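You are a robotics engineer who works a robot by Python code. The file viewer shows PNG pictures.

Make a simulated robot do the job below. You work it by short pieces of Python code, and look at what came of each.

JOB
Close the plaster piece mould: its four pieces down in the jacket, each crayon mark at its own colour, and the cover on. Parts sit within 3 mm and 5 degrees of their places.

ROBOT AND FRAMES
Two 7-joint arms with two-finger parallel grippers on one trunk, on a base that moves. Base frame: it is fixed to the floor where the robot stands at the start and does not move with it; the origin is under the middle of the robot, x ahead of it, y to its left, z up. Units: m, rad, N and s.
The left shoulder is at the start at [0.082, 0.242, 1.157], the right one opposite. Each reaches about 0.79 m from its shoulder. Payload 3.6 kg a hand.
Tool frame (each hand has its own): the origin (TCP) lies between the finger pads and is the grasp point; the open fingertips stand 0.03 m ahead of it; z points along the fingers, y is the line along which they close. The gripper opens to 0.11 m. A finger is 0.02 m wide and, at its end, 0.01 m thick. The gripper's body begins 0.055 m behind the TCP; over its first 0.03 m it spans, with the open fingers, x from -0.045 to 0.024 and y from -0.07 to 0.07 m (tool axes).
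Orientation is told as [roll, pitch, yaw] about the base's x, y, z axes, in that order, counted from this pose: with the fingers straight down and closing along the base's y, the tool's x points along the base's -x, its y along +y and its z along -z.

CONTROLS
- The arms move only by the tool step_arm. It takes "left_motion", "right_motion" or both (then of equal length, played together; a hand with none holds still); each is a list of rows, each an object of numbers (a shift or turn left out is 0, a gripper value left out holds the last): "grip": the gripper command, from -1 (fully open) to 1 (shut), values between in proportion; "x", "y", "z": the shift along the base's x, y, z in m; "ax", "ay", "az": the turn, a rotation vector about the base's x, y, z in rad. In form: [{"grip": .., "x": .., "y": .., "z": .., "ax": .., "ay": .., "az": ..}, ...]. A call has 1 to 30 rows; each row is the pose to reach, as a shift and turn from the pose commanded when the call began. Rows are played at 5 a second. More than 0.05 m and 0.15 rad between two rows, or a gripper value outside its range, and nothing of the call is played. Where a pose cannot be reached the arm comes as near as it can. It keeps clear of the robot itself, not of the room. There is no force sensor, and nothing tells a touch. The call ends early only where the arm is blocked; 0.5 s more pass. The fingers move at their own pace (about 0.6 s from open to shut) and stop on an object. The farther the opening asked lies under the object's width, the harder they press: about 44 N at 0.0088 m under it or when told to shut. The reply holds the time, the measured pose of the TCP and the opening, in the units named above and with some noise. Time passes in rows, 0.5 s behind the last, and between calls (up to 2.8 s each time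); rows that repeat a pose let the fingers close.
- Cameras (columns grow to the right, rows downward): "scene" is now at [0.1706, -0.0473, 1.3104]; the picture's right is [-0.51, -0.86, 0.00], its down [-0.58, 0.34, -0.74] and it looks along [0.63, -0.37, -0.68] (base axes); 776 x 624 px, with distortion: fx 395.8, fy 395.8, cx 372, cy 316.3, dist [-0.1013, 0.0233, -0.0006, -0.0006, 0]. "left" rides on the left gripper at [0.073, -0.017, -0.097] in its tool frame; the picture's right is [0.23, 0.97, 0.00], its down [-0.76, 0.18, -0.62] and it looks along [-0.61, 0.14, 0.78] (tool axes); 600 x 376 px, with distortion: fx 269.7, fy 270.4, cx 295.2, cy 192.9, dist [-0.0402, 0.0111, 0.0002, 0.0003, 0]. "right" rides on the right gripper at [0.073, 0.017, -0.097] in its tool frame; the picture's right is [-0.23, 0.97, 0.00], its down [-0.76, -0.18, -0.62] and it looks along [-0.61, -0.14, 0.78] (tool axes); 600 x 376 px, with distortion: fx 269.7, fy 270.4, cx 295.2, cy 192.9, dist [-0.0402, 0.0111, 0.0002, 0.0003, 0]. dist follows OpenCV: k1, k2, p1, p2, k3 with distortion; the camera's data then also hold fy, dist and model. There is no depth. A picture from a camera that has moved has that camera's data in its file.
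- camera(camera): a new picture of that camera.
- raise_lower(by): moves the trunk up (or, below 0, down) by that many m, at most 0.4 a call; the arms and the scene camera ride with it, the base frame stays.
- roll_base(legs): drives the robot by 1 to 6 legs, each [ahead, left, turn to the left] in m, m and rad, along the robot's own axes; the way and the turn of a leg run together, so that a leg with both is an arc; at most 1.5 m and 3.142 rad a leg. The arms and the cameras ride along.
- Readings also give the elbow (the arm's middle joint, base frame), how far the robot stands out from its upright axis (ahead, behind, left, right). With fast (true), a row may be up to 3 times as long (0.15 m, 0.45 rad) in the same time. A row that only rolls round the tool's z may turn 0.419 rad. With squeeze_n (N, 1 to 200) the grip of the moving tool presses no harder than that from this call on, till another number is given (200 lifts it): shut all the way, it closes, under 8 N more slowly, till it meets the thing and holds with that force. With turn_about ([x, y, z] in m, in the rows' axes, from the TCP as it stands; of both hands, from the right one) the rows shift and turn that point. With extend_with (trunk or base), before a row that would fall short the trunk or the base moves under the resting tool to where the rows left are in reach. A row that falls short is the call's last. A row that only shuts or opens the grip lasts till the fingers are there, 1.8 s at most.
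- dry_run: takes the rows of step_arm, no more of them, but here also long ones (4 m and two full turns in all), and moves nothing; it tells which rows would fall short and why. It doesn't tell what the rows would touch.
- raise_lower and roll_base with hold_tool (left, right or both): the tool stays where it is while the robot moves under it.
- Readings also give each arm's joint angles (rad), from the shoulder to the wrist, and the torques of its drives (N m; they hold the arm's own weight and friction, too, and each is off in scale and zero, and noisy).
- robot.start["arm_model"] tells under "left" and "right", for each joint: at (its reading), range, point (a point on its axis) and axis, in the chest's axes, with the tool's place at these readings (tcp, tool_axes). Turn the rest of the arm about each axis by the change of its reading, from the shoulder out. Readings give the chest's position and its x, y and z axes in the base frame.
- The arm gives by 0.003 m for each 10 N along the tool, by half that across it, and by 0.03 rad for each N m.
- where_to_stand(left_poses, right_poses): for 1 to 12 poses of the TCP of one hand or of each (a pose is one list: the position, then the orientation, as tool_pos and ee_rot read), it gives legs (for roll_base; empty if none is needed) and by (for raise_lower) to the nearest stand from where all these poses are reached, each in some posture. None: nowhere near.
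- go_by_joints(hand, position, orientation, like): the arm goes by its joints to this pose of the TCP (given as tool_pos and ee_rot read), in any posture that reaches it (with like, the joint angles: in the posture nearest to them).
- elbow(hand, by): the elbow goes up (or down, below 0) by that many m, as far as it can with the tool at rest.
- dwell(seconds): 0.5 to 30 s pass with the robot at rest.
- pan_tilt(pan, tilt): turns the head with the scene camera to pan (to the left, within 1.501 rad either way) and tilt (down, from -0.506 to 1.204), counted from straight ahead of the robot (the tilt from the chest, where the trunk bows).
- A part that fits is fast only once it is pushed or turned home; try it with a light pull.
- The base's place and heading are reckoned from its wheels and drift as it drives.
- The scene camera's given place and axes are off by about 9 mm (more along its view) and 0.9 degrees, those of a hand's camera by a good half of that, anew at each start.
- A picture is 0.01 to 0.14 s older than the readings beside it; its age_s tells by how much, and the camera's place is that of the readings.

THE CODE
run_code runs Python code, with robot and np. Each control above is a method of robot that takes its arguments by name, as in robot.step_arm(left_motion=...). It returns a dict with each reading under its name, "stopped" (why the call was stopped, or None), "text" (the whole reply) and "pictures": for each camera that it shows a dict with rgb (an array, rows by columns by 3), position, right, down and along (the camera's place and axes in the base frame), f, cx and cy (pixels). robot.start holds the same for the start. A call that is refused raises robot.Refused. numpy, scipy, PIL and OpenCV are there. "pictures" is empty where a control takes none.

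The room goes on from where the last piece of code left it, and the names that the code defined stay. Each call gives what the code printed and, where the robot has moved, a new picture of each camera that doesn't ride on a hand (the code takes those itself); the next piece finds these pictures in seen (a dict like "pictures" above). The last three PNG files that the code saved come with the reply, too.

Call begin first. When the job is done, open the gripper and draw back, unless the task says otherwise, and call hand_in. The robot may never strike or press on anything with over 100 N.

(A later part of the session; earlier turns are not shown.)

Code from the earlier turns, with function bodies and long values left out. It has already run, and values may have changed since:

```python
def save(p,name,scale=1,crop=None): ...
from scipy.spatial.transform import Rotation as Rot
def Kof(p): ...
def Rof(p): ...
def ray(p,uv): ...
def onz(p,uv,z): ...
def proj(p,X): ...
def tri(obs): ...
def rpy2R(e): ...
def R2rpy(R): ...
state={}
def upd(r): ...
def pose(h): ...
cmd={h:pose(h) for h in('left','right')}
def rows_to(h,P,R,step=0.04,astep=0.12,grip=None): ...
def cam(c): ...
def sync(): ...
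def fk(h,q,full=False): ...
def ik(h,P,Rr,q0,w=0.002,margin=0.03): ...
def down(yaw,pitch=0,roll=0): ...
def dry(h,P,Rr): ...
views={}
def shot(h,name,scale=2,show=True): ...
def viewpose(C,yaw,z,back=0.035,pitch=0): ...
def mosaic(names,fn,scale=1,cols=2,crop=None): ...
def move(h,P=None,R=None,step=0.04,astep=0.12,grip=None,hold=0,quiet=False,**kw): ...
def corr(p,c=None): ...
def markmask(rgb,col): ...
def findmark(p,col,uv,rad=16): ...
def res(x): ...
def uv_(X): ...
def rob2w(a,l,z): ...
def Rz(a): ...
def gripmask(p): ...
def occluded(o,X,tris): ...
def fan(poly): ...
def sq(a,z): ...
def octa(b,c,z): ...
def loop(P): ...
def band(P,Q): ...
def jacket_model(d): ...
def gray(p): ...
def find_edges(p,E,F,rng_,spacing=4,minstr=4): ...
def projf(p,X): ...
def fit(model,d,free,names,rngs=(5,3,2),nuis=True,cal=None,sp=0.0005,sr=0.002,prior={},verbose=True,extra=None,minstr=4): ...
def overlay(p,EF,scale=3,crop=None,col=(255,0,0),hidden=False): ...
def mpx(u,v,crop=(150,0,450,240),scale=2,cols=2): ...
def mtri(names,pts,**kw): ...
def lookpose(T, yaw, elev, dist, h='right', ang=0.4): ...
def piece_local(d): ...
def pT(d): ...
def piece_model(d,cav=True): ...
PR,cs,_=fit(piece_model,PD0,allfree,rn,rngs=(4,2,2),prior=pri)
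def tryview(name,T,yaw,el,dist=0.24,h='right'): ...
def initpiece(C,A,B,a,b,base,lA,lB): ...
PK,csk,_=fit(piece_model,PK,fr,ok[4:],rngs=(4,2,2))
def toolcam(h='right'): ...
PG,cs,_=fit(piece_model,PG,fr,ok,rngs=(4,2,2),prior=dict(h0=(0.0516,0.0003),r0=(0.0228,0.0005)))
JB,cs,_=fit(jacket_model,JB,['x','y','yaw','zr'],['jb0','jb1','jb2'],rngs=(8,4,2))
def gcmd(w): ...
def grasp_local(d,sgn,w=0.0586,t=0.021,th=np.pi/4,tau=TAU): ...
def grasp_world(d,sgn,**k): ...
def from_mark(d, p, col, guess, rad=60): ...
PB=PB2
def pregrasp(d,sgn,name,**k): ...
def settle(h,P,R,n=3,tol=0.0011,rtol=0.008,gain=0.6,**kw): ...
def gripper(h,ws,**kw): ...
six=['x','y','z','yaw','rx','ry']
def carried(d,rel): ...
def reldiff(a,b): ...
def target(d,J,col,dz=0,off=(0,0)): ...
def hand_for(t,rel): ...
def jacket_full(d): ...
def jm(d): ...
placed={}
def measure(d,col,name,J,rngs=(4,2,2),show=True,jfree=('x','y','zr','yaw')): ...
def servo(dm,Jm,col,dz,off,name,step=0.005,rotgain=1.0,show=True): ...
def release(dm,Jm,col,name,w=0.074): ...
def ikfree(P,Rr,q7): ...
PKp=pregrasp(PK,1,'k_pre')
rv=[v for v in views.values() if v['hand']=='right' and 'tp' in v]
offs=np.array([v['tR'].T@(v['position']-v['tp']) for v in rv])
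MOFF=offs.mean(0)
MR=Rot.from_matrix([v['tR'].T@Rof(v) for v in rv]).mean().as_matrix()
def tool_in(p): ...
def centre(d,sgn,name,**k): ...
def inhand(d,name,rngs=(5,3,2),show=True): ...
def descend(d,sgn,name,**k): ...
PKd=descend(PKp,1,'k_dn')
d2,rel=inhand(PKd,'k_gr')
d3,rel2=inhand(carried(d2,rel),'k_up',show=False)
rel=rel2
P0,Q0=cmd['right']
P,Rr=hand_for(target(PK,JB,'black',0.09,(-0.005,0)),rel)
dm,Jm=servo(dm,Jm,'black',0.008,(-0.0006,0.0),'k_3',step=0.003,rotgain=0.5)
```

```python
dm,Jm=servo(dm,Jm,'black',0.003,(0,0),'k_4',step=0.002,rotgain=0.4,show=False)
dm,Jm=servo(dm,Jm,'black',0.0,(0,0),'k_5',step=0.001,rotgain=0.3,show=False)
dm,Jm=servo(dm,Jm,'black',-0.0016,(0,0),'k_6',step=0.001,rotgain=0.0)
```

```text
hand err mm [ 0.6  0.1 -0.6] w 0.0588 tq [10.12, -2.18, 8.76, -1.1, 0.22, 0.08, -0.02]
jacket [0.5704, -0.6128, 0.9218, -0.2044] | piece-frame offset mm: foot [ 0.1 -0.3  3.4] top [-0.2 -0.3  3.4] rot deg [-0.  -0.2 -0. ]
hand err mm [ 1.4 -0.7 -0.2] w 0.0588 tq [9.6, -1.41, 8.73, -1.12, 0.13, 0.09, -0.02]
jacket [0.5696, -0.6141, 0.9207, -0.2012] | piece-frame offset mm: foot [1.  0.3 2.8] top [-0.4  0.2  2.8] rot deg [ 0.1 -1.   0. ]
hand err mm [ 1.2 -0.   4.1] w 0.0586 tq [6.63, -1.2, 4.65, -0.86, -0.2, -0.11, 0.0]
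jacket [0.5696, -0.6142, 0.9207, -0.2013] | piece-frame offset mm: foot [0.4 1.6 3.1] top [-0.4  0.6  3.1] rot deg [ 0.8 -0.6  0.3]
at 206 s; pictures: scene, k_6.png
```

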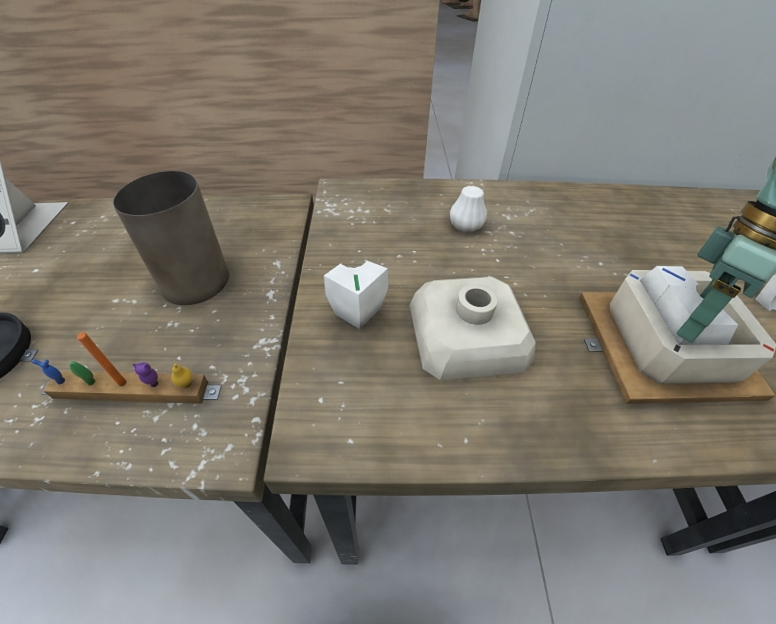

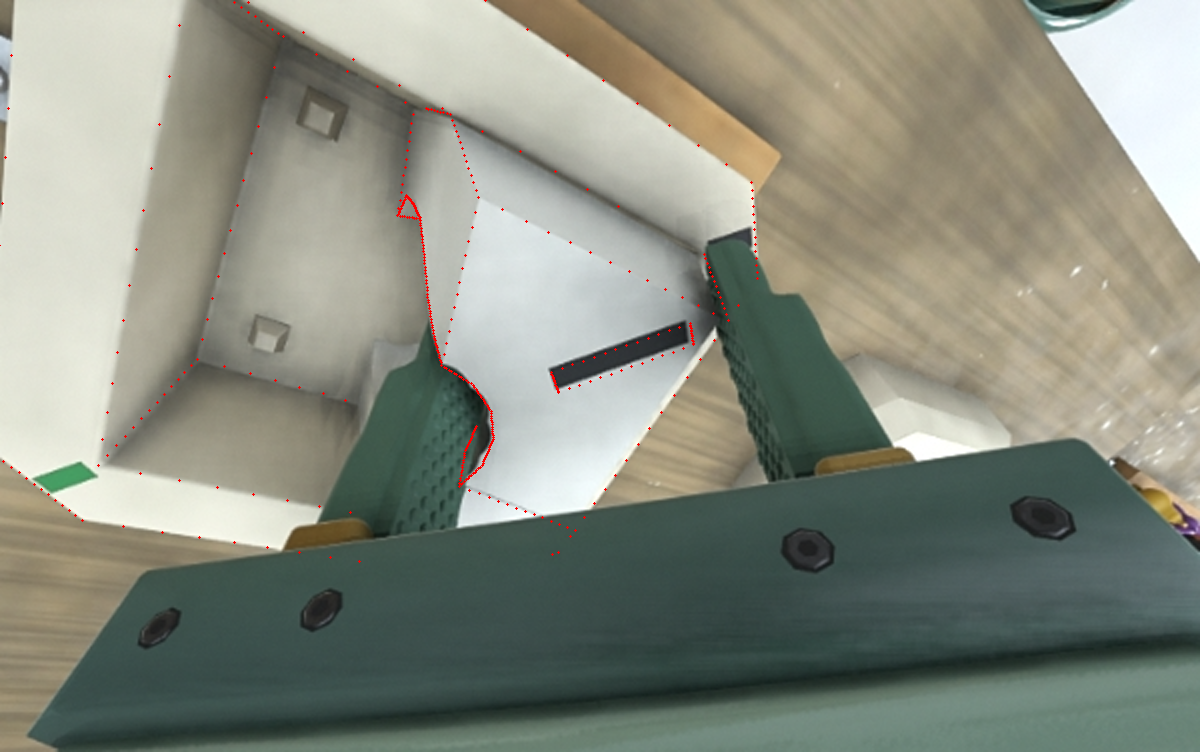

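```python
def carried_p(d,rel,p):
    tp,tR=tool_in(p); Rm=tR@rel[0]; c=tp+tR@rel[1]; o=dict(d)
    yaw=np.arctan2(Rm[1,0]-Rm[0,1],Rm[0,0]+Rm[1,1]); rv=Rot.from_matrix(Rz(-yaw)@Rm).as_rotvec()
    o.update(x=c[0],y=c[1],z=c[2],yaw=yaw,rx=rv[0],ry=rv[1]); return o
def report(d2,J2,col):
    t=target(d2,J2,col); Rm,c=pT(d2); Rt,ct=pT(t); b=np.array([0.033,0.033,0])
    eb=Rt.T@(Rm@b+c-Rt@b-ct); b[2]=0.078; et=Rt.T@(Rm@b+c-Rt@b-ct)
    print(col,'jacket',[round(float(J2[k]),4) for k in('x','y','zr','yaw')],'| offset mm: foot',(eb*1000).round(1),'top',(et*1000).round(1),'rot deg',np.degrees(Rot.from_matrix(Rt.T@Rm).as_rotvec()).round(1))
def measure_h(d,col,name,J,show=True,new=True):
    p=shot('right',name,show=False) if new else views[name]
    d2=carried_p(d,rel,p); Rm,c=pT(d2)
    uv=projf(corr(p),np.array([Rm@np.array([0.0367,0.0367,d['H']])+c]))[0]; m=findmark(p,col,uv,25)
    print('mark px off',None if m is None else (m-uv).round(1),end=' ')
    PF=[piece_model(target(v,J,k))[1] for k,v in placed.items() if k!=col]
    J2,cs,_=fit(jm,J,['x','y','zr','yaw'],[name],rngs=(5,3,2),nuis=False,extra=np.vstack([piece_model(d2)[1]]+PF),verbose=False)
    report(d2,J2,col)
    if show:
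        E1,F1=piece_model(d2);E2,F2=jm(J2); save(overlay(cs[0],(np.vstack([E1,E2]),np.vstack([F1,F2]+PF)),2),name+'.png')
    return d2,J2
for n in('k_3','k_4','k_5','k_6'): measure_h(PK,'black',n,Jm,show=False,new=False)
move('right',cmd['right'][0]+[0,0,0.003],step=0.001,hold=2); print(state['right_joint torques'])
dm,Jm=measure_h(PK,'black','k_7',Jm)
```

```text
mark px off [11.8 -6.3] black jacket [0.571, -0.6146, 0.9215, -0.2041] | offset mm: foot [-1.1  0.   7.9] top [-1.  -0.5  7.9] rot deg [0.4 0.  0.4]
mark px off [ 1.1 -0.3] black jacket [0.5704, -0.6128, 0.9218, -0.2047] | offset mm: foot [-0.2 -0.4  3.3] top [-0.2 -0.4  3.3] rot deg [-0.  -0.  -0.2]
mark px off [ 1.  -0.3] black jacket [0.5696, -0.6141, 0.9208, -0.2015] | offset mm: foot [ 0.1 -0.3  0.2] top [-0.1 -0.3  0.2] rot deg [ 0.1 -0.2 -0.2]
mark px off [ 1.1 -0.3] black jacket [0.5696, -0.6141, 0.9208, -0.202] | offset mm: foot [ 0.2 -0.2  0.1] top [-0.1 -0.3  0.1] rot deg [ 0.  -0.2 -0.2]
right pos [ 0.5465 -0.5776  0.9548] rpy [0.257 0.002 0.569] err [ 1.4966 -0.005   1.1081] [0.0047 0.0033 0.0007] w 0.0586
[8.18, -1.62, 7.55, -1.51, -0.18, 0.08, -0.02]
mark px off [11.2 -5.6] black jacket [0.5701, -0.614, 0.9218, -0.2052] | offset mm: foot [ 0.2 -0.2  0. ] top [ 0.  -0.6  0. ] rot deg [ 0.3 -0.1 -0.2]
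at 207 s; pictures: scene, k_7.png
```

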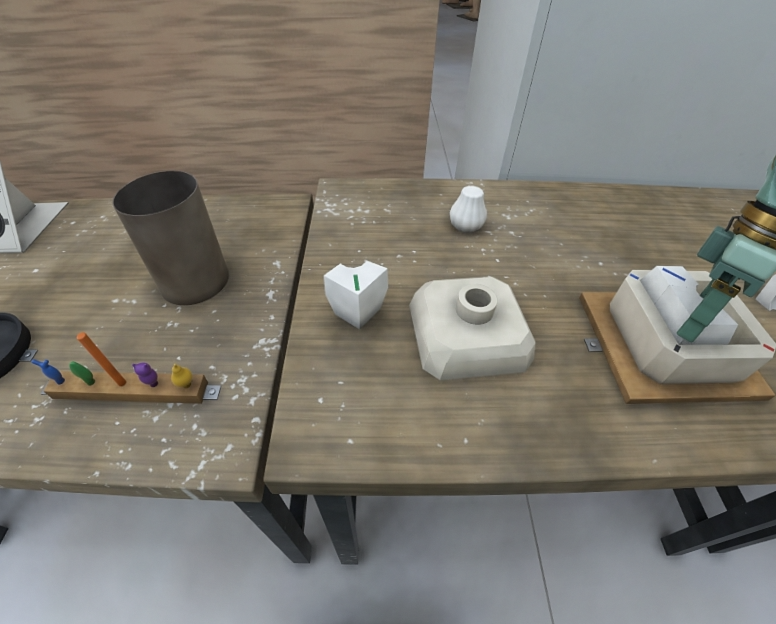

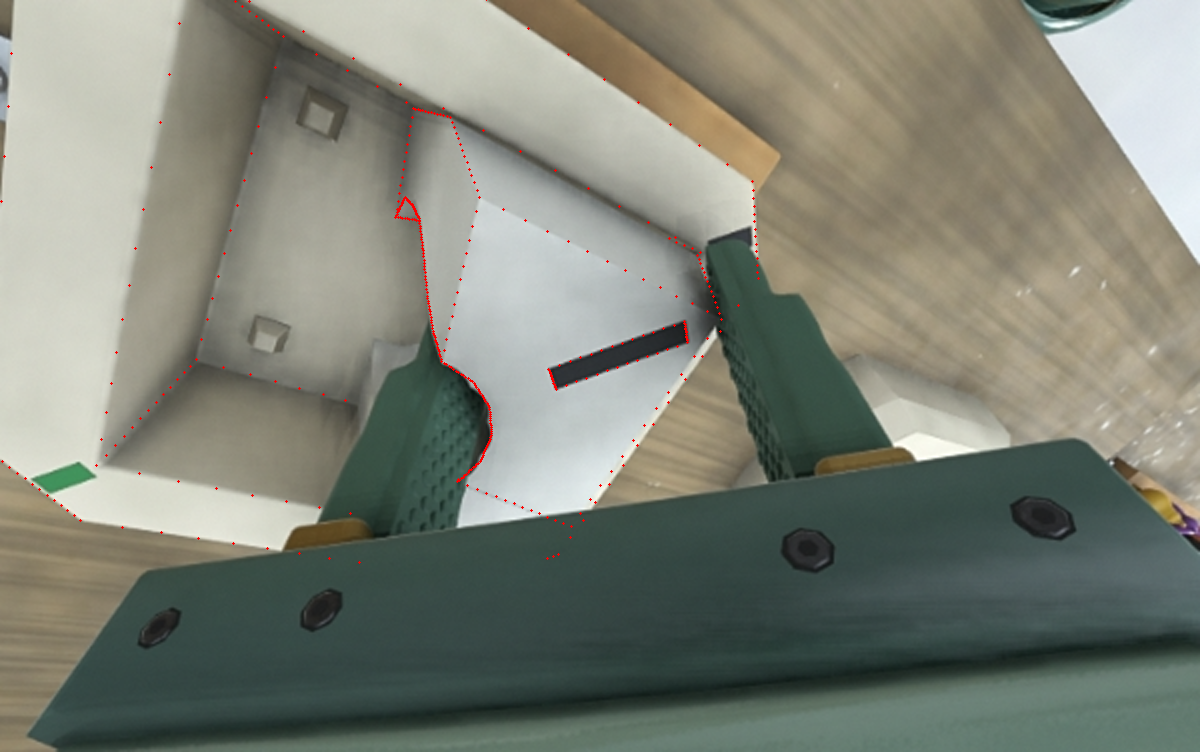

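```python
def letgo(w=0.072):
    gripper('right',[0.057,0.059,0.061,0.064,0.068,w,w])
    P,Rr=cmd['right']; move('right',P-0.036*Rr[:,2],Rr,step=0.006,quiet=True); move('right',P-0.08*Rr[:,2],Rr,step=0.015,hold=1,quiet=True)
def marks_model(cols):
    def m(d):
        E,F=jm(d); Es=[E];Fs=[F]
        for c in cols:
            t=target(PM[c],d,c,d[c+'z'],(d[c+'x'],d[c+'y'])); t['yaw']+=d[c+'a']; t['rx']=d[c+'rx'];t['ry']=d[c+'ry']
            e,f=piece_model(t); Es.append(e[[0,1,2,3,14,15,16,17]]); Fs.append(f)
        return np.vstack(Es),np.vstack(Fs)
    return m
PM=dict(blue=PB,black=PK,red=PR,green=PG)
def check(cols,J,tag,yaws=(-0.6,0.7,2.0),dist=0.23,tilt=False):
    names=[]
    for i,yaw in enumerate(yaws):
        if tryview(tag+str(i),[J['x'],J['y'],0.94],yaw,1.1,dist): names.append(tag+str(i))
    d=dict(J)
    for c in cols: d.update({c+k:0. for k in('x','y','z','a','rx','ry')})
    fr=['x','y','zr','yaw']+[c+k for c in cols for k in('x','y','z','a')+(('rx','ry') if tilt else())]
    d,cs,_=fit(marks_model(cols),d,fr,names,rngs=(4,2),verbose=False)
    print('jacket',[round(float(d[k]),4) for k in('x','y','zr','yaw')])
    for c in cols: print(c,'mm',[round(float(d[c+k])*1000,1) for k in'xyz'],'deg',[round(float(np.degrees(d[c+k])),1) for k in('a','rx','ry')])
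    mosaic([overlay(p,marks_model(cols)(d),2,520) for p in cs],'m.png',cols=len(cs))
    mosaic(names,'raw.png',2,crop=(170,0,430,250),cols=len(names))
    return {k:d[k] for k in J}
letgo(); placed['black']=PK
move('right',cmd['right'][0]+[0,0,0.03],grip=-1)
JB=check(['blue','black'],JB,'ck')
```

```text
w 0.0715 None
right pos [ 0.5545 -0.5919  1.0629] rpy [0.252 0.    0.567] err [-1.3246  2.386   1.7206] [ 0.0016 -0.0011 -0.0013] w 0.1098
ck0 [2.375, 1.189, -2.142, 1.599, 2.342, -1.871, 1.34]
ck1 [2.131, 1.141, -1.878, 1.344, 2.407, -1.963, -0.077]
ck2 [1.93, 0.981, -1.635, 1.129, 2.442, -2.159, -1.292]
jacket [0.5698, -0.6136, 0.9209, -0.2042]
blue mm [0.8, -0.0, -0.1] deg [-0.2, 0.0, 0.0]
black mm [-0.3, -0.3, 0.4] deg [-0.2, 0.0, 0.0]
at 221 s; pictures: scene, m.png, raw.png
```

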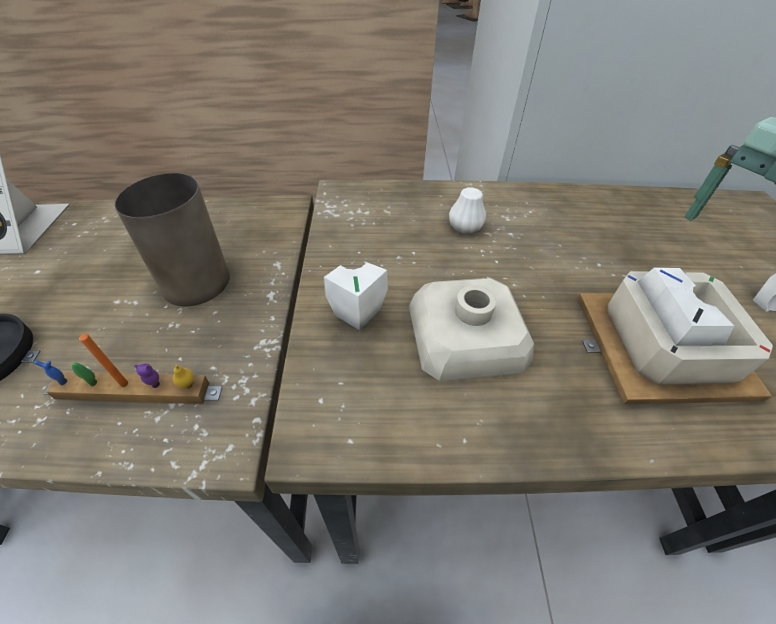

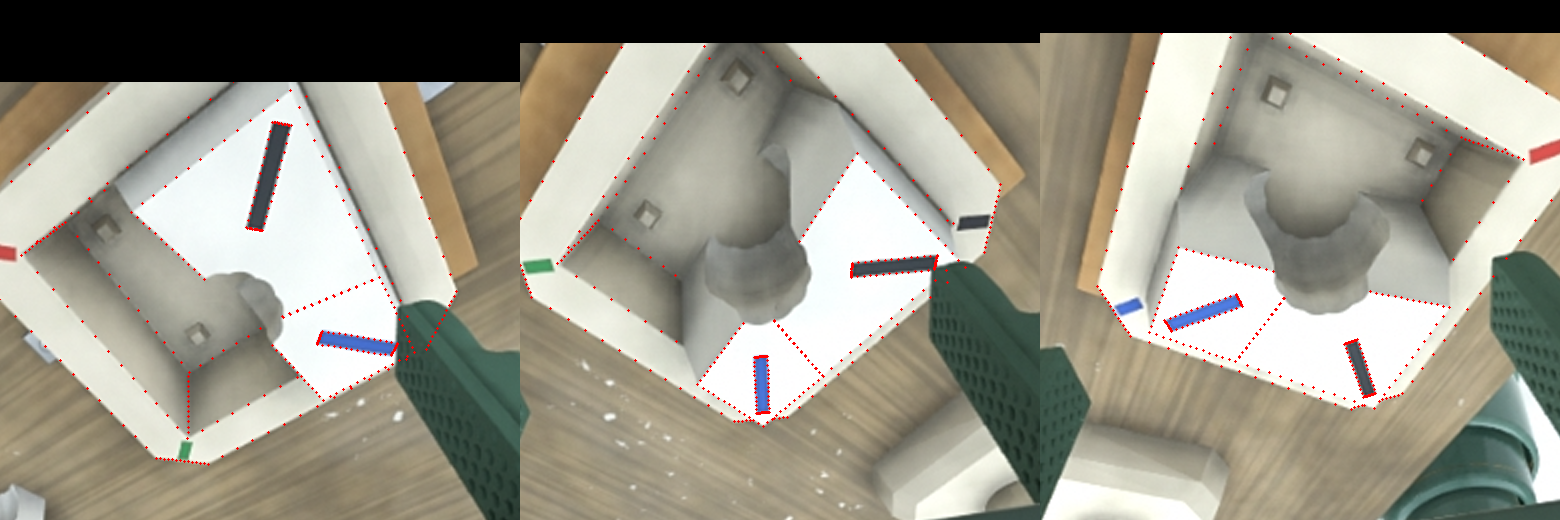

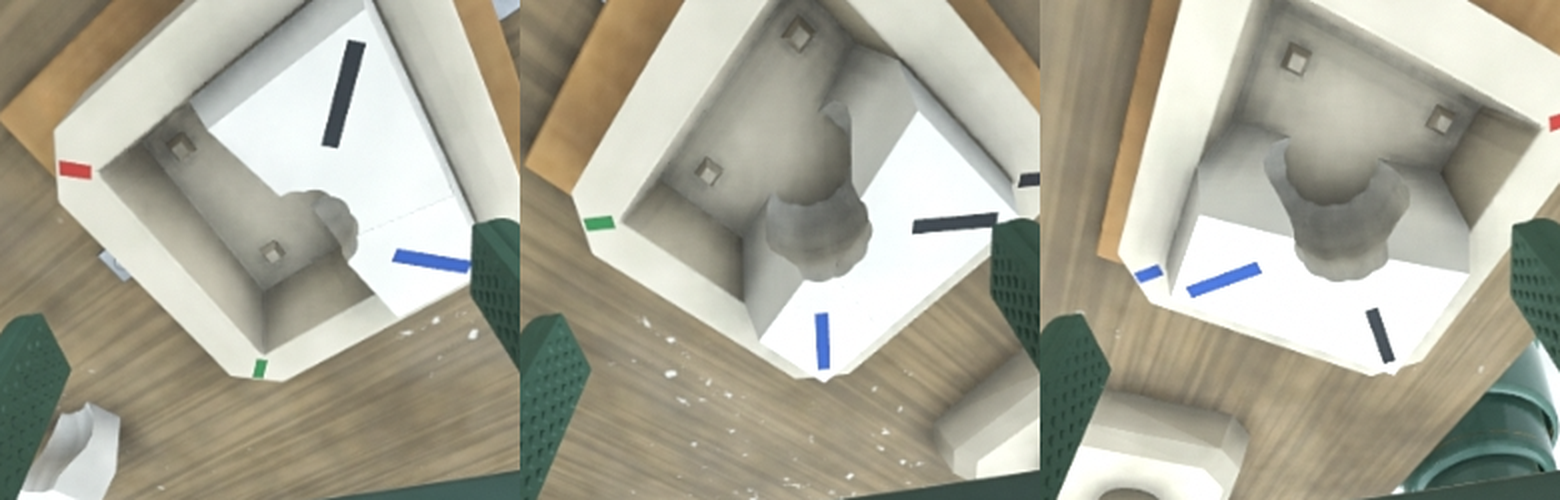

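```python
move('right',rob2w(0.45,-0.35,1.08),down(0.9))
r=upd(robot.roll_base(legs=[[0,-0.30,0],[0.04,0,0]])); print(r['stopped'],state['robot x, y, heading']); sync()
upd(robot.pan_tilt(pan=-0.35,tilt=0.8))
tryview('ja0',[JB['x'],JB['y'],0.92],0.7,1.1,0.25)
JA,cs,_=fit(jm,JB,['x','y','yaw'],['ja0'],rngs=(12,6,3,2),nuis=False,extra=np.vstack([piece_model(target(v,JB,k))[1] for k,v in placed.items()]))
save(overlay(cs[0],jm(JA),2),'a.png')
RP=np.array([0.607,-0.885,0.90]); ok=[]
for i,(yaw,el) in enumerate([(-0.2,1.05),(1.6,1.1),(0.8,1.1)]):
    if tryview('rr%d'%i,RP,yaw,el,0.23): ok.append('rr%d'%i)
g=from_mark(PR,corr(views[ok[-1]]),'red',PR); print(g['x'],g['y'],g['yaw'])
PR2,cs,_=fit(piece_model,g,['x','y','z','yaw'],ok,rngs=(6,3,2))
mosaic([overlay(p,piece_model(PR2),3,400) for p in cs],'m.png',cols=3)
```

```text
right pos [ 0.5182 -0.4929  1.08  ] rpy [0.003 0.003 0.9  ] err [-0.1224  1.6351  0.    ] [-0.0005  0.0042 -0.    ] w 0.1098
None [0.1294, -0.37, -0.187]
ja0 [2.149, 0.791, -1.845, 1.913, 2.37, -1.726, 0.709]
n [224] rms 0.428
x 0.5740(0.0001), y -0.6108(0.0001), yaw -0.2024(0.0015)
rr0 [2.075, 1.108, -1.948, 1.504, 2.192, -1.679, 0.887]
rr1 [1.855, 0.859, -1.677, 0.99, 2.361, -1.967, -1.016]
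rr2 [1.927, 0.983, -1.773, 1.189, 2.316, -1.843, -0.213]
0.5787827638828977 -0.8580327483944563 -1.4260210988344006
n [104, 92, 89] rms 0.312
x 0.5786(0.0004), y -0.8588(0.0004), z 0.8398(0.0004), yaw -1.4240(0.0034)
at 238 s; pictures: scene, a.png, m.png
```

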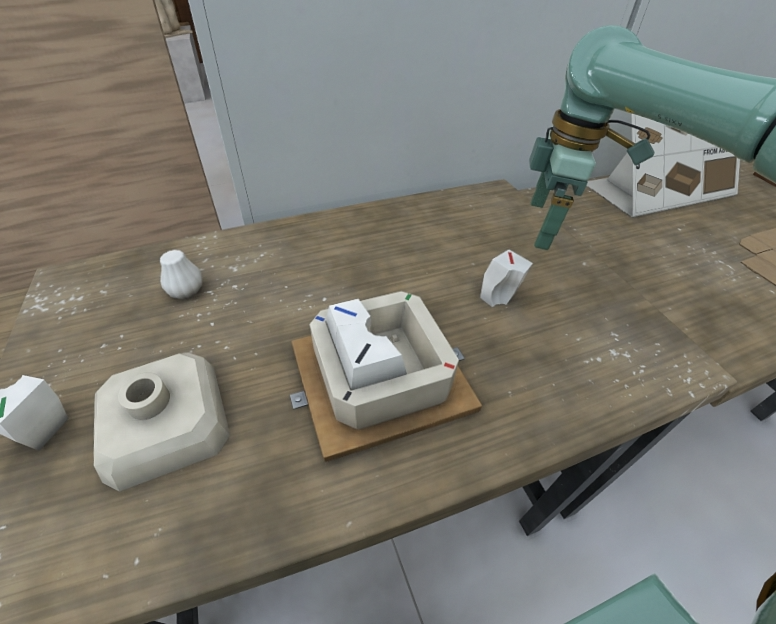

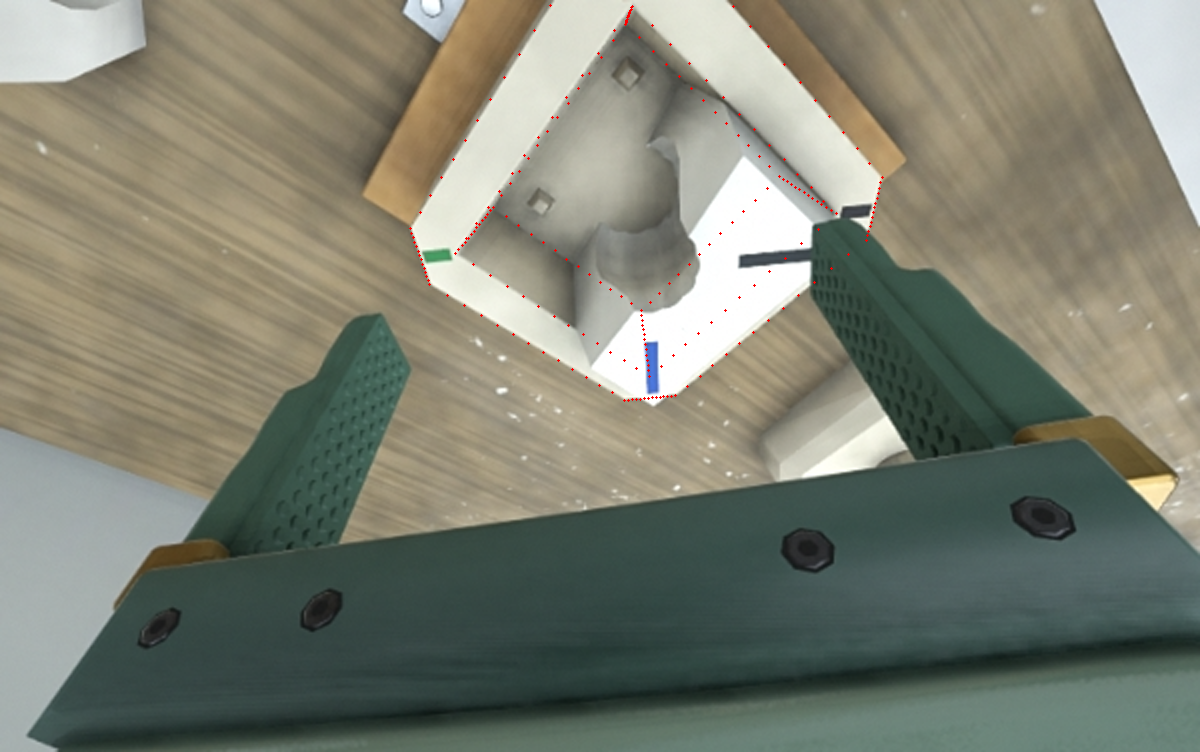

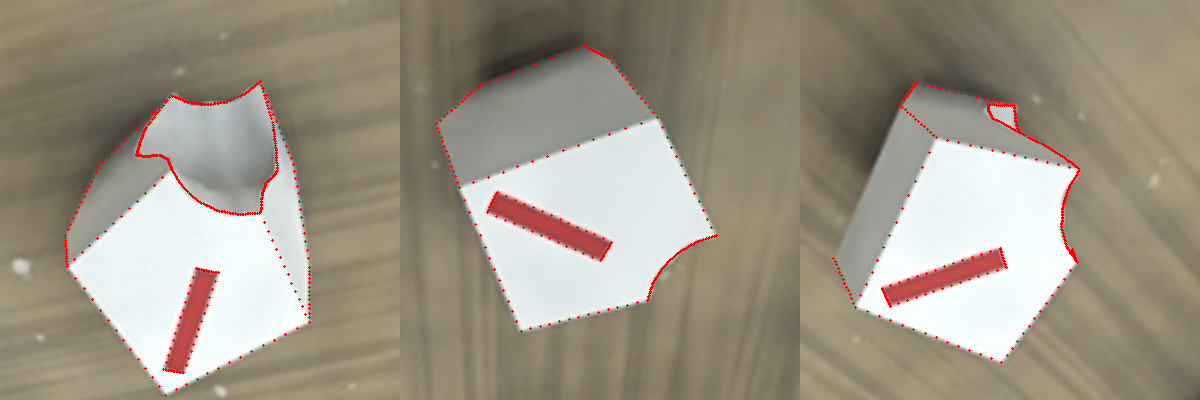

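```python
PR=PR2; PM['red']=PR
Pg,Rg=grasp_world(PR,-1); print(dry('right',Pg,Rg))
PRp=pregrasp(PR,-1,'r_pre')
if np.hypot(PRp['x']-PR['x'],PRp['y']-PR['y'])<0.004:
    PRd=descend(PRp,-1,'r_dn')
    gripper('right',[0.072,0.066,0.062,0.058,0.054,0.05,0.0,0.0],squeeze_n=25)
    d2,rel=inhand(PRd,'r_gr')
```

```text
every row is in reach
settled err mm [ 0.7 -0.5  0.6] [-0.0032 -0.0026 -0.0042] w 0.0808
n [121] rms 0.357
x 0.5768(0.0001), y -0.8601(0.0002), yaw -1.4251(0.0040)
was [0.5786, -0.8588, 0.8398, -1.424] [1.939, 1.051, -1.878, 1.557, 1.923, -1.546, -0.14]
tool-frame err mm [-0.6 -1.6 -0.1] [-0.001 -0.001 -0.005]
tool-frame err mm [-0.2 -0.1  0.5] [-0.002 -0.    -0.005]
w 0.0579 None
n [144] rms 0.29
x 0.5779(0.0002), y -0.8597(0.0002), z 0.8405(0.0002), yaw -1.4147(0.0033), rx -0.0085(0.0018), ry 0.0001(0.0029)
at 246 s; pictures: scene, a.png, r_gr.png
```

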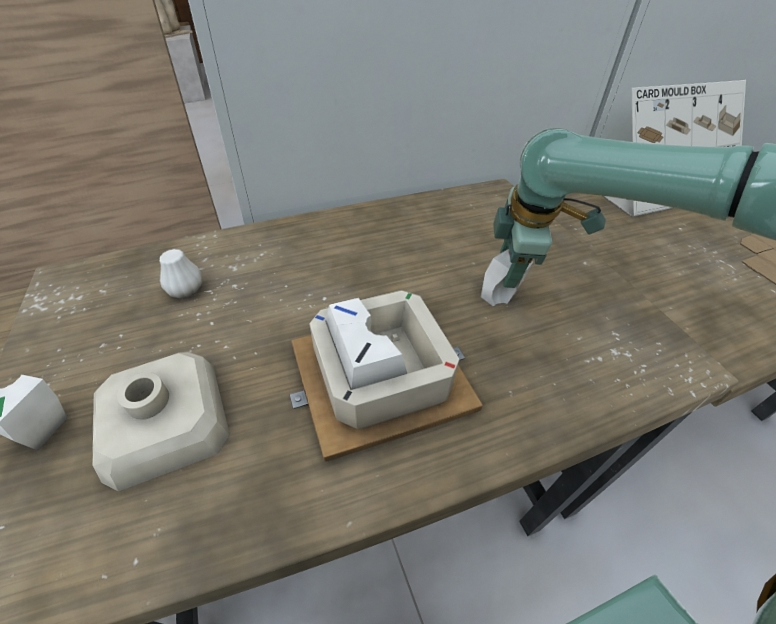

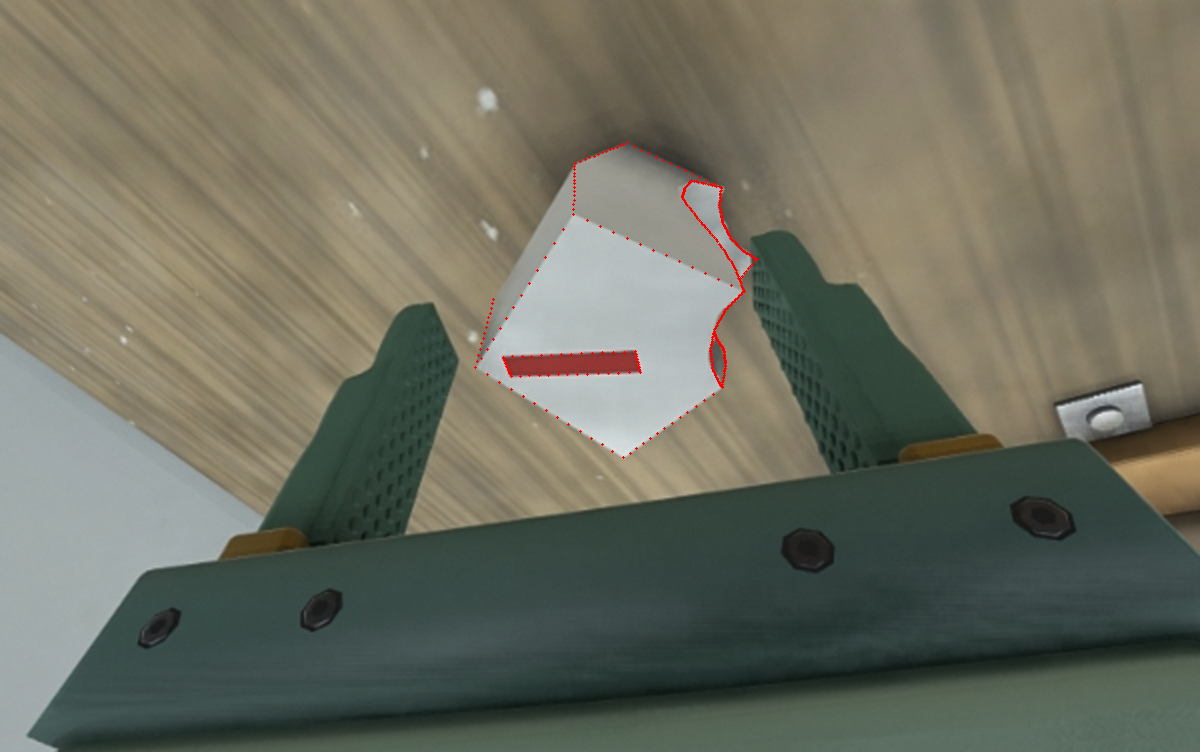

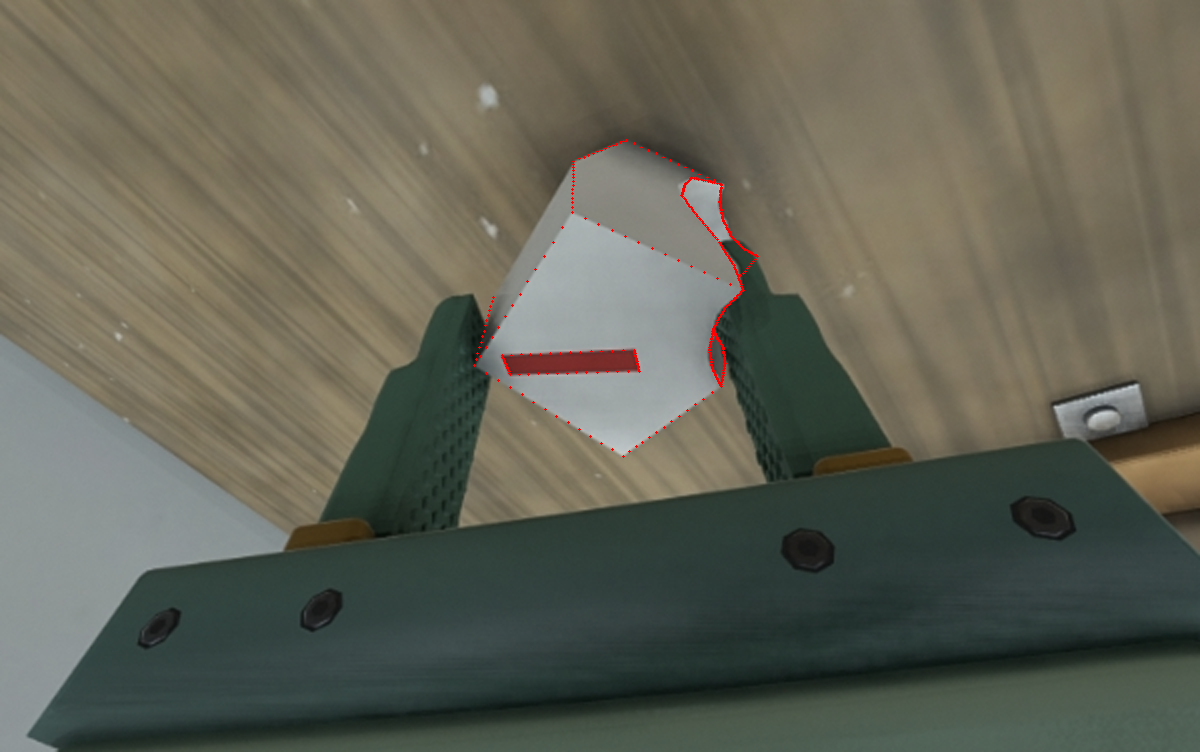

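```python
move('right',cmd['right'][0]+[0,0,0.02],step=0.005,hold=3)
d3,rel2=inhand(carried(d2,rel),'r_up',show=False); reldiff(rel,rel2); rel=rel2
move('right',cmd['right'][0]+[0,0,0.125],step=0.02)
P,Rr=hand_for(target(PR,JA,'red',0.11,(-0.005,0)),rel)
t=dry('right',P,Rr); print(t); assert 'every' in t
move('right',P,Rr,step=0.025,astep=0.1)
P,Rr=hand_for(target(PR,JA,'red',0.09,(-0.005,0)),rel)
move('right',P,Rr,step=0.01,hold=2); print(state['right_joint angles'])
d3,rel2=inhand(carried(d2,rel),'r_up',show=False); reldiff(rel,rel2)
dm,Jm=measure_h(PR,'red','r_ov',JA)
```

```text
right pos [ 0.6146 -0.8882  0.9416] rpy [-0.241 -0.003  0.936] err [-0.4059 -0.252   1.255 ] [ 0.0034 -0.0007  0.0025] w 0.058
n [144] rms 0.286
x 0.5786(0.0002), y -0.8609(0.0002), z 0.8613(0.0002), yaw -1.4146(0.0030), rx -0.0096(0.0016), ry -0.0006(0.0029)
rel change: rot [-0.0007  0.001  -0.0001] mid-point mm [ 0.1  0.  -0. ]
right pos [ 0.616  -0.888   1.0667] rpy [-0.241 -0.004  0.936] err [ 0.9941 -0.052   1.355 ] [ 0.0042 -0.0013  0.0025] w 0.058
every row is in reach
right pos [ 0.5413 -0.6373  1.0657] rpy [-0.251 -0.014 -0.989] err [ 0.4214 -0.1756  0.2566] [-0.0051 -0.0012  0.0032] w 0.058
right pos [ 0.5408 -0.636   1.0461] rpy [-0.252 -0.012 -0.988] err [-0.0786  1.1244  0.6566] [-0.004   0.0008  0.0042] w 0.058
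[2.342, 0.51, -2.178, 1.784, 2.653, -1.775, 2.361]
n [130] rms 0.285
x 0.5793(0.0002), y -0.6106(0.0002), z 0.9654(0.0002), yaw 2.9420(0.0032), rx 0.0039(0.0022), ry 0.0015(0.0030)
rel change: rot [-0.0008 -0.0001  0.0009] mid-point mm [-0.   0.  -0.1]
mark px off [2.1 0.1] red jacket [0.5747, -0.6103, 0.9211, -0.2031] | offset mm: foot [-4.6 -0.5 90.4] top [-4.5 -0.9 90.4] rot deg [0.2 0.  0.3]
at 255 s; pictures: scene, r_ov.png
```

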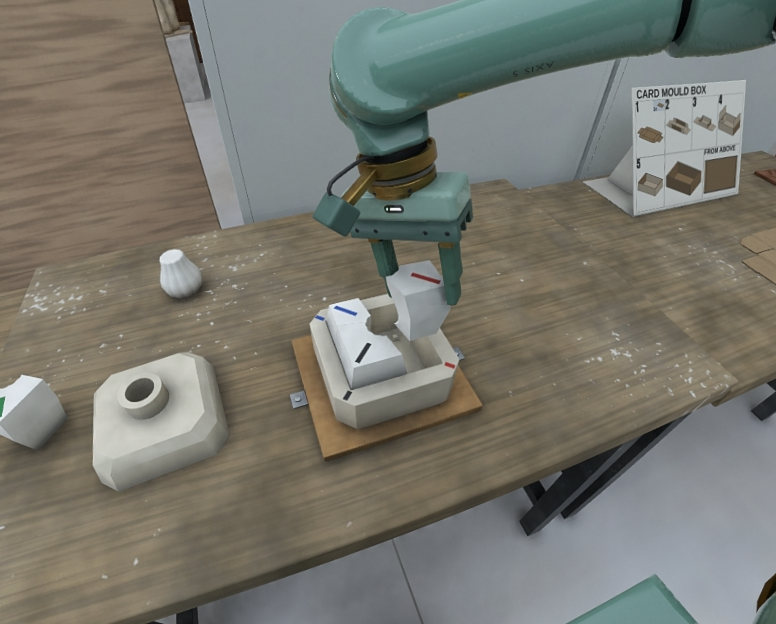

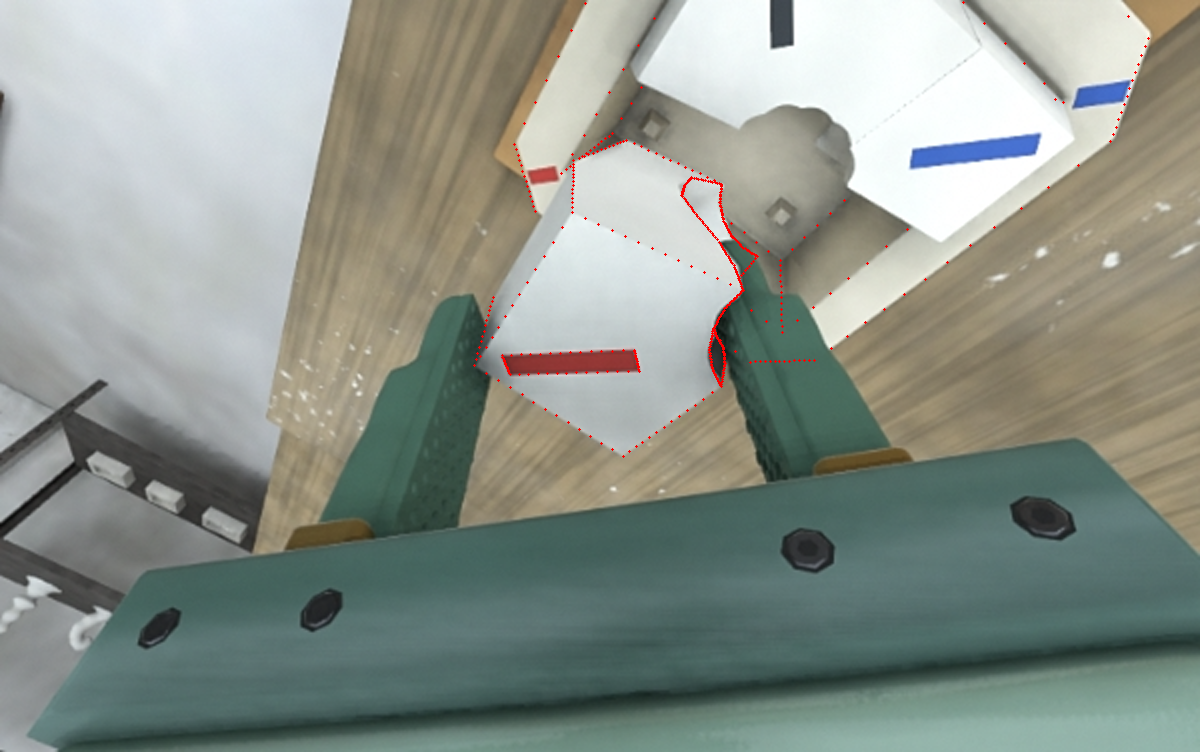

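```python
OFFS=dict(blue=(0.0008,0,-0.0001),black=(-0.0003,-0.0003,0.0004))
def jm2(d):
    E,F=jm(d); Es=[E];Fs=[F]
    for c in placed:
        o=OFFS.get(c,(0,0,0)); e,f=piece_model(target(PM[c],d,c,o[2],o[:2])); Es.append(e[[0,1,14,15,16,17]]); Fs.append(f)
    return np.vstack(Es),np.vstack(Fs)
def measure_h(d,col,name,J,show=True,new=True):
    p=shot('right',name,show=False) if new else views[name]
    d2=carried_p(d,rel,p); Rm,c=pT(d2)
    uv=projf(corr(p),np.array([Rm@np.array([0.0367,0.0367,d['H']])+c]))[0]; m=findmark(p,col,uv,25)
    print('mark px off',None if m is None else (m-uv).round(1),end=' ')
    J2,cs,_=fit(jm2,J,['x','y','zr','yaw'],[name],rngs=(5,3,2),nuis=False,extra=piece_model(d2)[1],verbose=False)
    report(d2,J2,col)
    if show:
        E1,F1=piece_model(d2);E2,F2=jm2(J2); save(overlay(cs[0],(np.vstack([E1,E2]),np.vstack([F1,F2])),2),name+'.png')
    return d2,J2
def servo(dm,Jm,col,dz,off,name,step=0.005,rotgain=1.0,show=True):
    t=target(dm,Jm,col,dz,off); Rm,c=pT(dm); Rt,ct=pT(t); b=np.array([0.033,0.033,0.02])
    dR=Rot.from_rotvec(rotgain*Rot.from_matrix(Rt@Rm.T).as_rotvec()).as_matrix()
    P0,Q0=cmd['right']; tp=pose('right')[0]; pb=Rm@b+c; pt=Rt@b+ct
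    dP=(pt+dR@(tp-pb))-tp
    move('right',P0+dP,dR@Q0,step=step,astep=0.02,hold=2,quiet=True)
    print('hand err mm',((pose('right')[0]-cmd['right'][0])*1000).round(1),'w',state['right_width'],'tq',state['right_joint torques'])
    return measure_h(dm,col,name,Jm,show=show)
dm,Jm=measure_h(PR,'red','r_ov',JA,show=False,new=False)
dm,Jm=servo(dm,Jm,'red',0.05,(-0.004,0.0),'r_1',step=0.008,show=False)
dm,Jm=servo(dm,Jm,'red',0.022,(-0.002,0.0),'r_2',show=False)
dm,Jm=servo(dm,Jm,'red',0.008,(-0.0006,0.0),'r_3',step=0.003,rotgain=0.5)
```

```text
mark px off [2.1 0.1] red jacket [0.5747, -0.6096, 0.9212, -0.2006] | offset mm: foot [-4.6  0.2 90.2] top [-4.6 -0.2 90.2] rot deg [0.2 0.  0.1]
hand err mm [-1.3  1.1  1.2] w 0.058 tq [11.05, -0.53, 7.93, -1.8, 0.03, -0.05, 0.02]
mark px off [2.1 0.1] red jacket [0.5742, -0.6099, 0.9215, -0.2005] | offset mm: foot [-4.  -0.2 50.4] top [-3.7  0.1 50.4] rot deg [-0.2  0.2 -0.4]
hand err mm [ 0.2 -0.4  2.3] w 0.058 tq [10.63, -0.29, 7.89, -1.59, 0.06, -0.09, -0.01]
mark px off [2.4 0.1] red jacket [0.5736, -0.6102, 0.921, -0.1988] | offset mm: foot [-2.6 -0.5 22.1] top [-2.4 -0.2 22.1] rot deg [-0.2  0.2  0. ]
hand err mm [ 0.8 -1.1  0.8] w 0.058 tq [10.68, -0.2, 8.0, -1.55, 0.07, -0.08, -0.04]
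mark px off [2.2 0.1] red jacket [0.5748, -0.6095, 0.9212, -0.1969] | offset mm: foot [-0.6  0.5  7.7] top [-0.7  0.3  7.7] rot deg [ 0.2 -0.  -0. ]
at 260 s; pictures: scene, r_3.png
```

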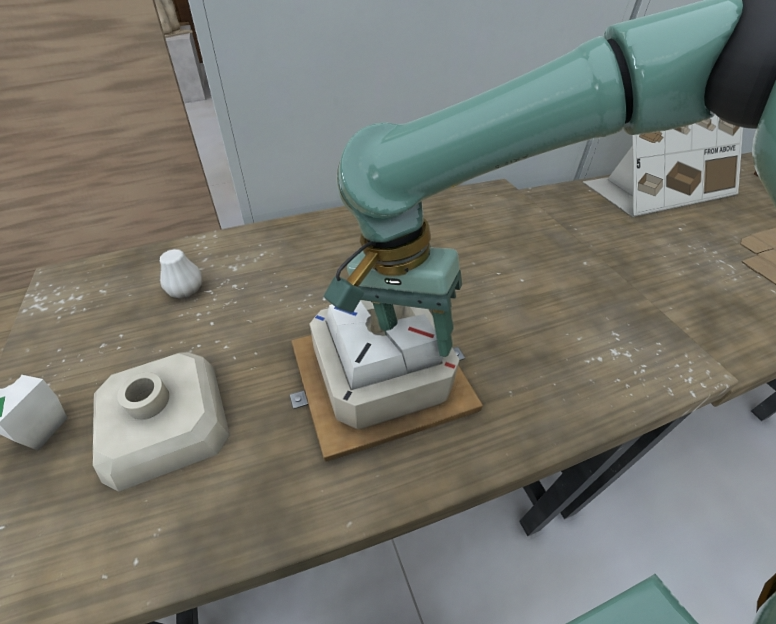

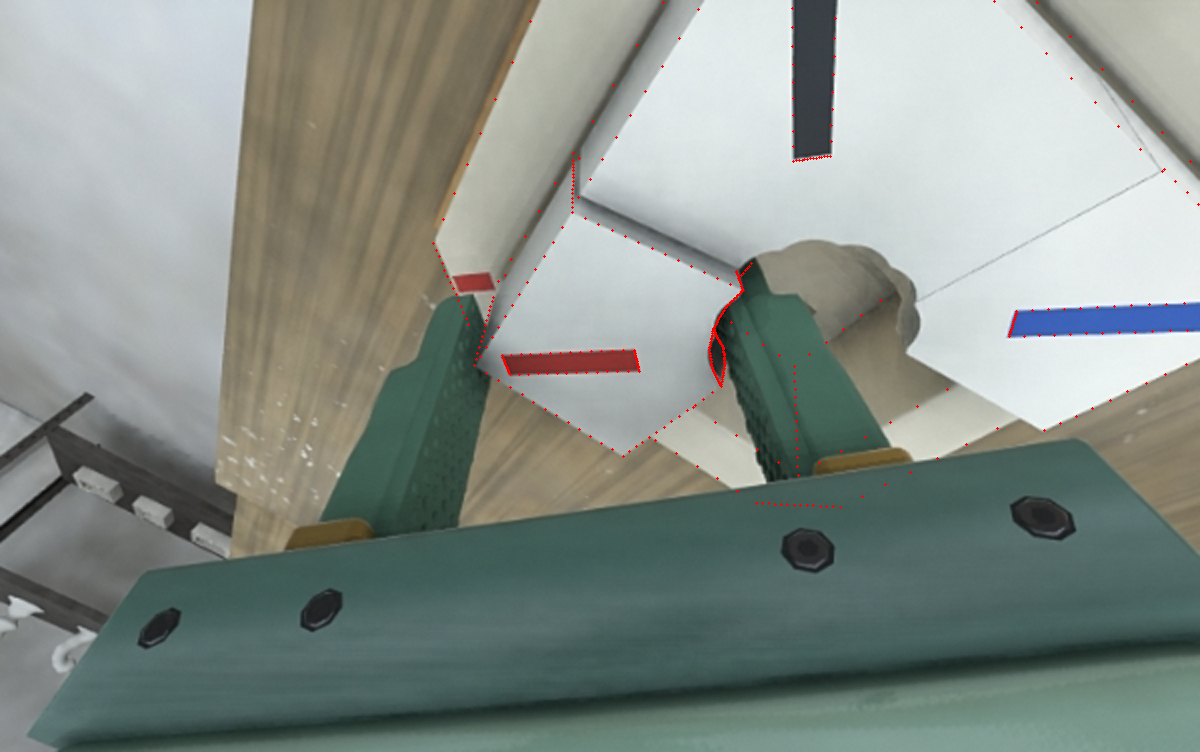

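```python
dm,Jm=servo(dm,Jm,'red',0.003,(0,0),'r_4',step=0.002,rotgain=0.4,show=False)
dm,Jm=servo(dm,Jm,'red',0.0,(0,0),'r_5',step=0.001,rotgain=0.3,show=False)
dm,Jm=servo(dm,Jm,'red',-0.001,(0,0),'r_6',step=0.001,rotgain=0.0)
```

```text
hand err mm [1.1 0.4 0.7] w 0.058 tq [10.45, 0.2, 7.85, -1.82, 0.12, -0.15, -0.06]
mark px off [2.1 0.1] red jacket [0.5741, -0.6094, 0.9225, -0.1984] | offset mm: foot [0.6 0.8 2.3] top [0.5 0.4 2.3] rot deg [ 0.3 -0.1 -0.1]
hand err mm [-0.9  0.2  1.5] w 0.058 tq [10.26, -0.23, 8.23, -1.67, 0.19, 0.1, -0.06]
mark px off [2.  0.1] red jacket [0.574, -0.6094, 0.9224, -0.2] | offset mm: foot [-0.4  0.8 -0.4] top [-0.4  0.5 -0.4] rot deg [ 0.2 -0.   0. ]
hand err mm [-0.1 -1.   1. ] w 0.058 tq [10.12, -0.3, 7.99, -1.12, 0.34, 0.2, -0.01]
mark px off [2.  0.1] red jacket [0.5736, -0.6089, 0.9216, -0.2043] | offset mm: foot [0.  0.3 0.2] top [-0.   0.   0.2] rot deg [ 0.2 -0.   0.2]
at 263 s; pictures: scene, r_6.png
```

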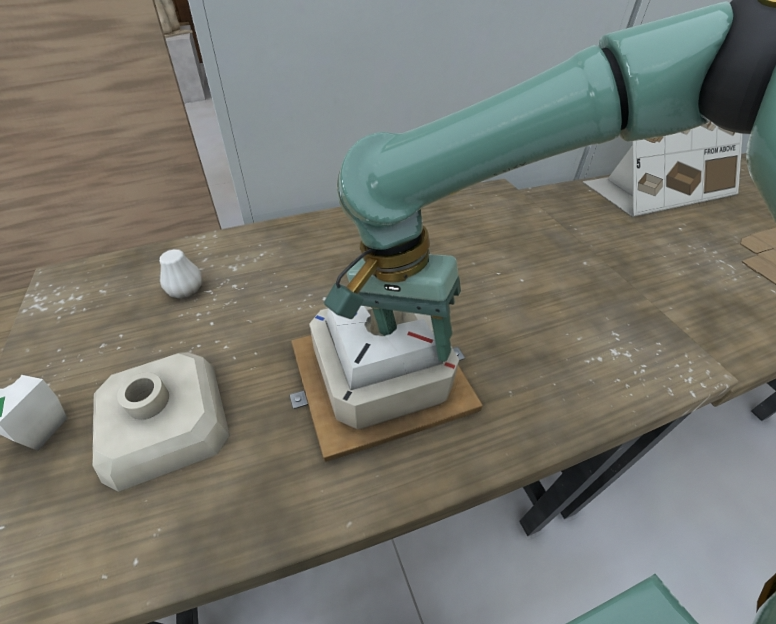

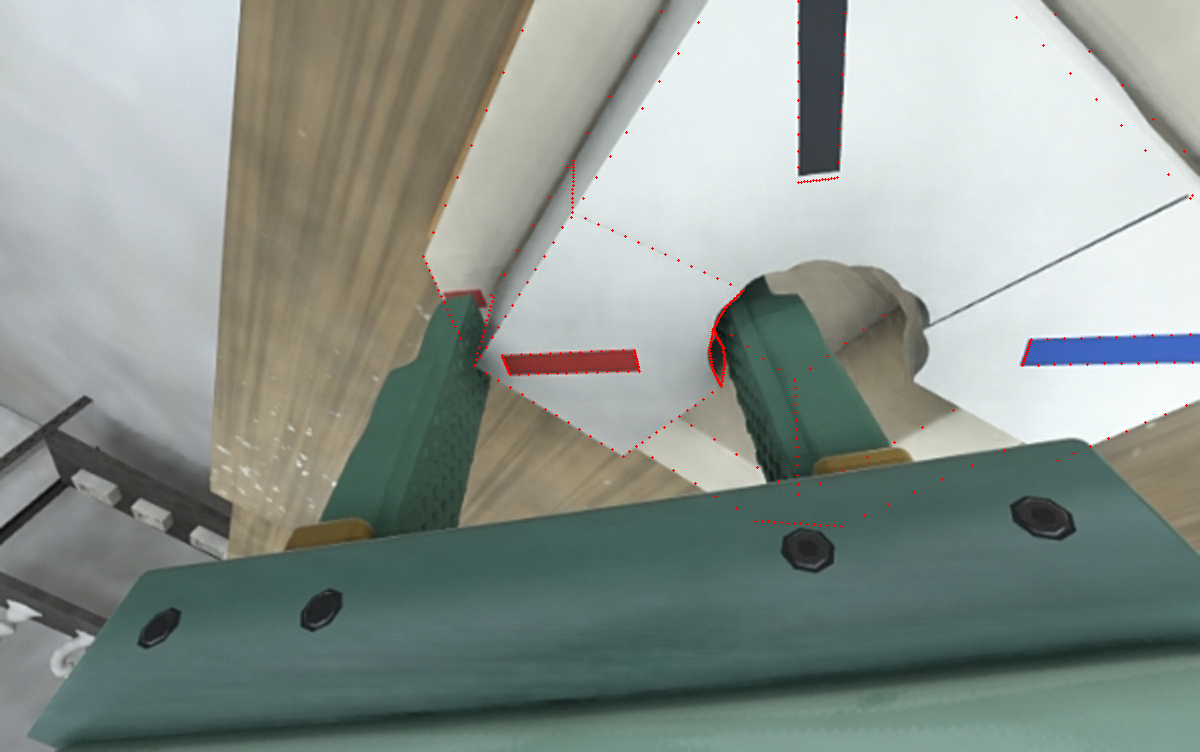

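```python
letgo(0.070); placed['red']=PR
move('right',cmd['right'][0]+[0,0,0.03],grip=-1)
JA=check(['blue','black','red'],JA,'cr')
```

```text
w 0.0702 None
right pos [ 0.552  -0.6229  1.063 ] rpy [-0.254 -0.008 -0.987] err [-0.9813  0.6926  0.3343] [-0.004   0.0004 -0.0013] w 0.1102
cr0 [2.279, 0.648, -1.976, 1.977, 2.358, -1.632, 2.114]
cr1 [2.018, 0.768, -1.679, 1.866, 2.365, -1.85, 0.785]
cr2 [1.808, 0.628, -1.426, 1.641, 2.457, -2.142, -0.415]
jacket [0.5727, -0.61, 0.9209, -0.2001]
blue mm [1.4, -0.0, -0.2] deg [0.0, 0.0, 0.0]
black mm [0.5, -0.4, 0.7] deg [0.1, 0.0, 0.0]
red mm [-0.3, -0.2, 0.3] deg [0.1, 0.0, 0.0]
at 276 s; pictures: scene, m.png, raw.png
```

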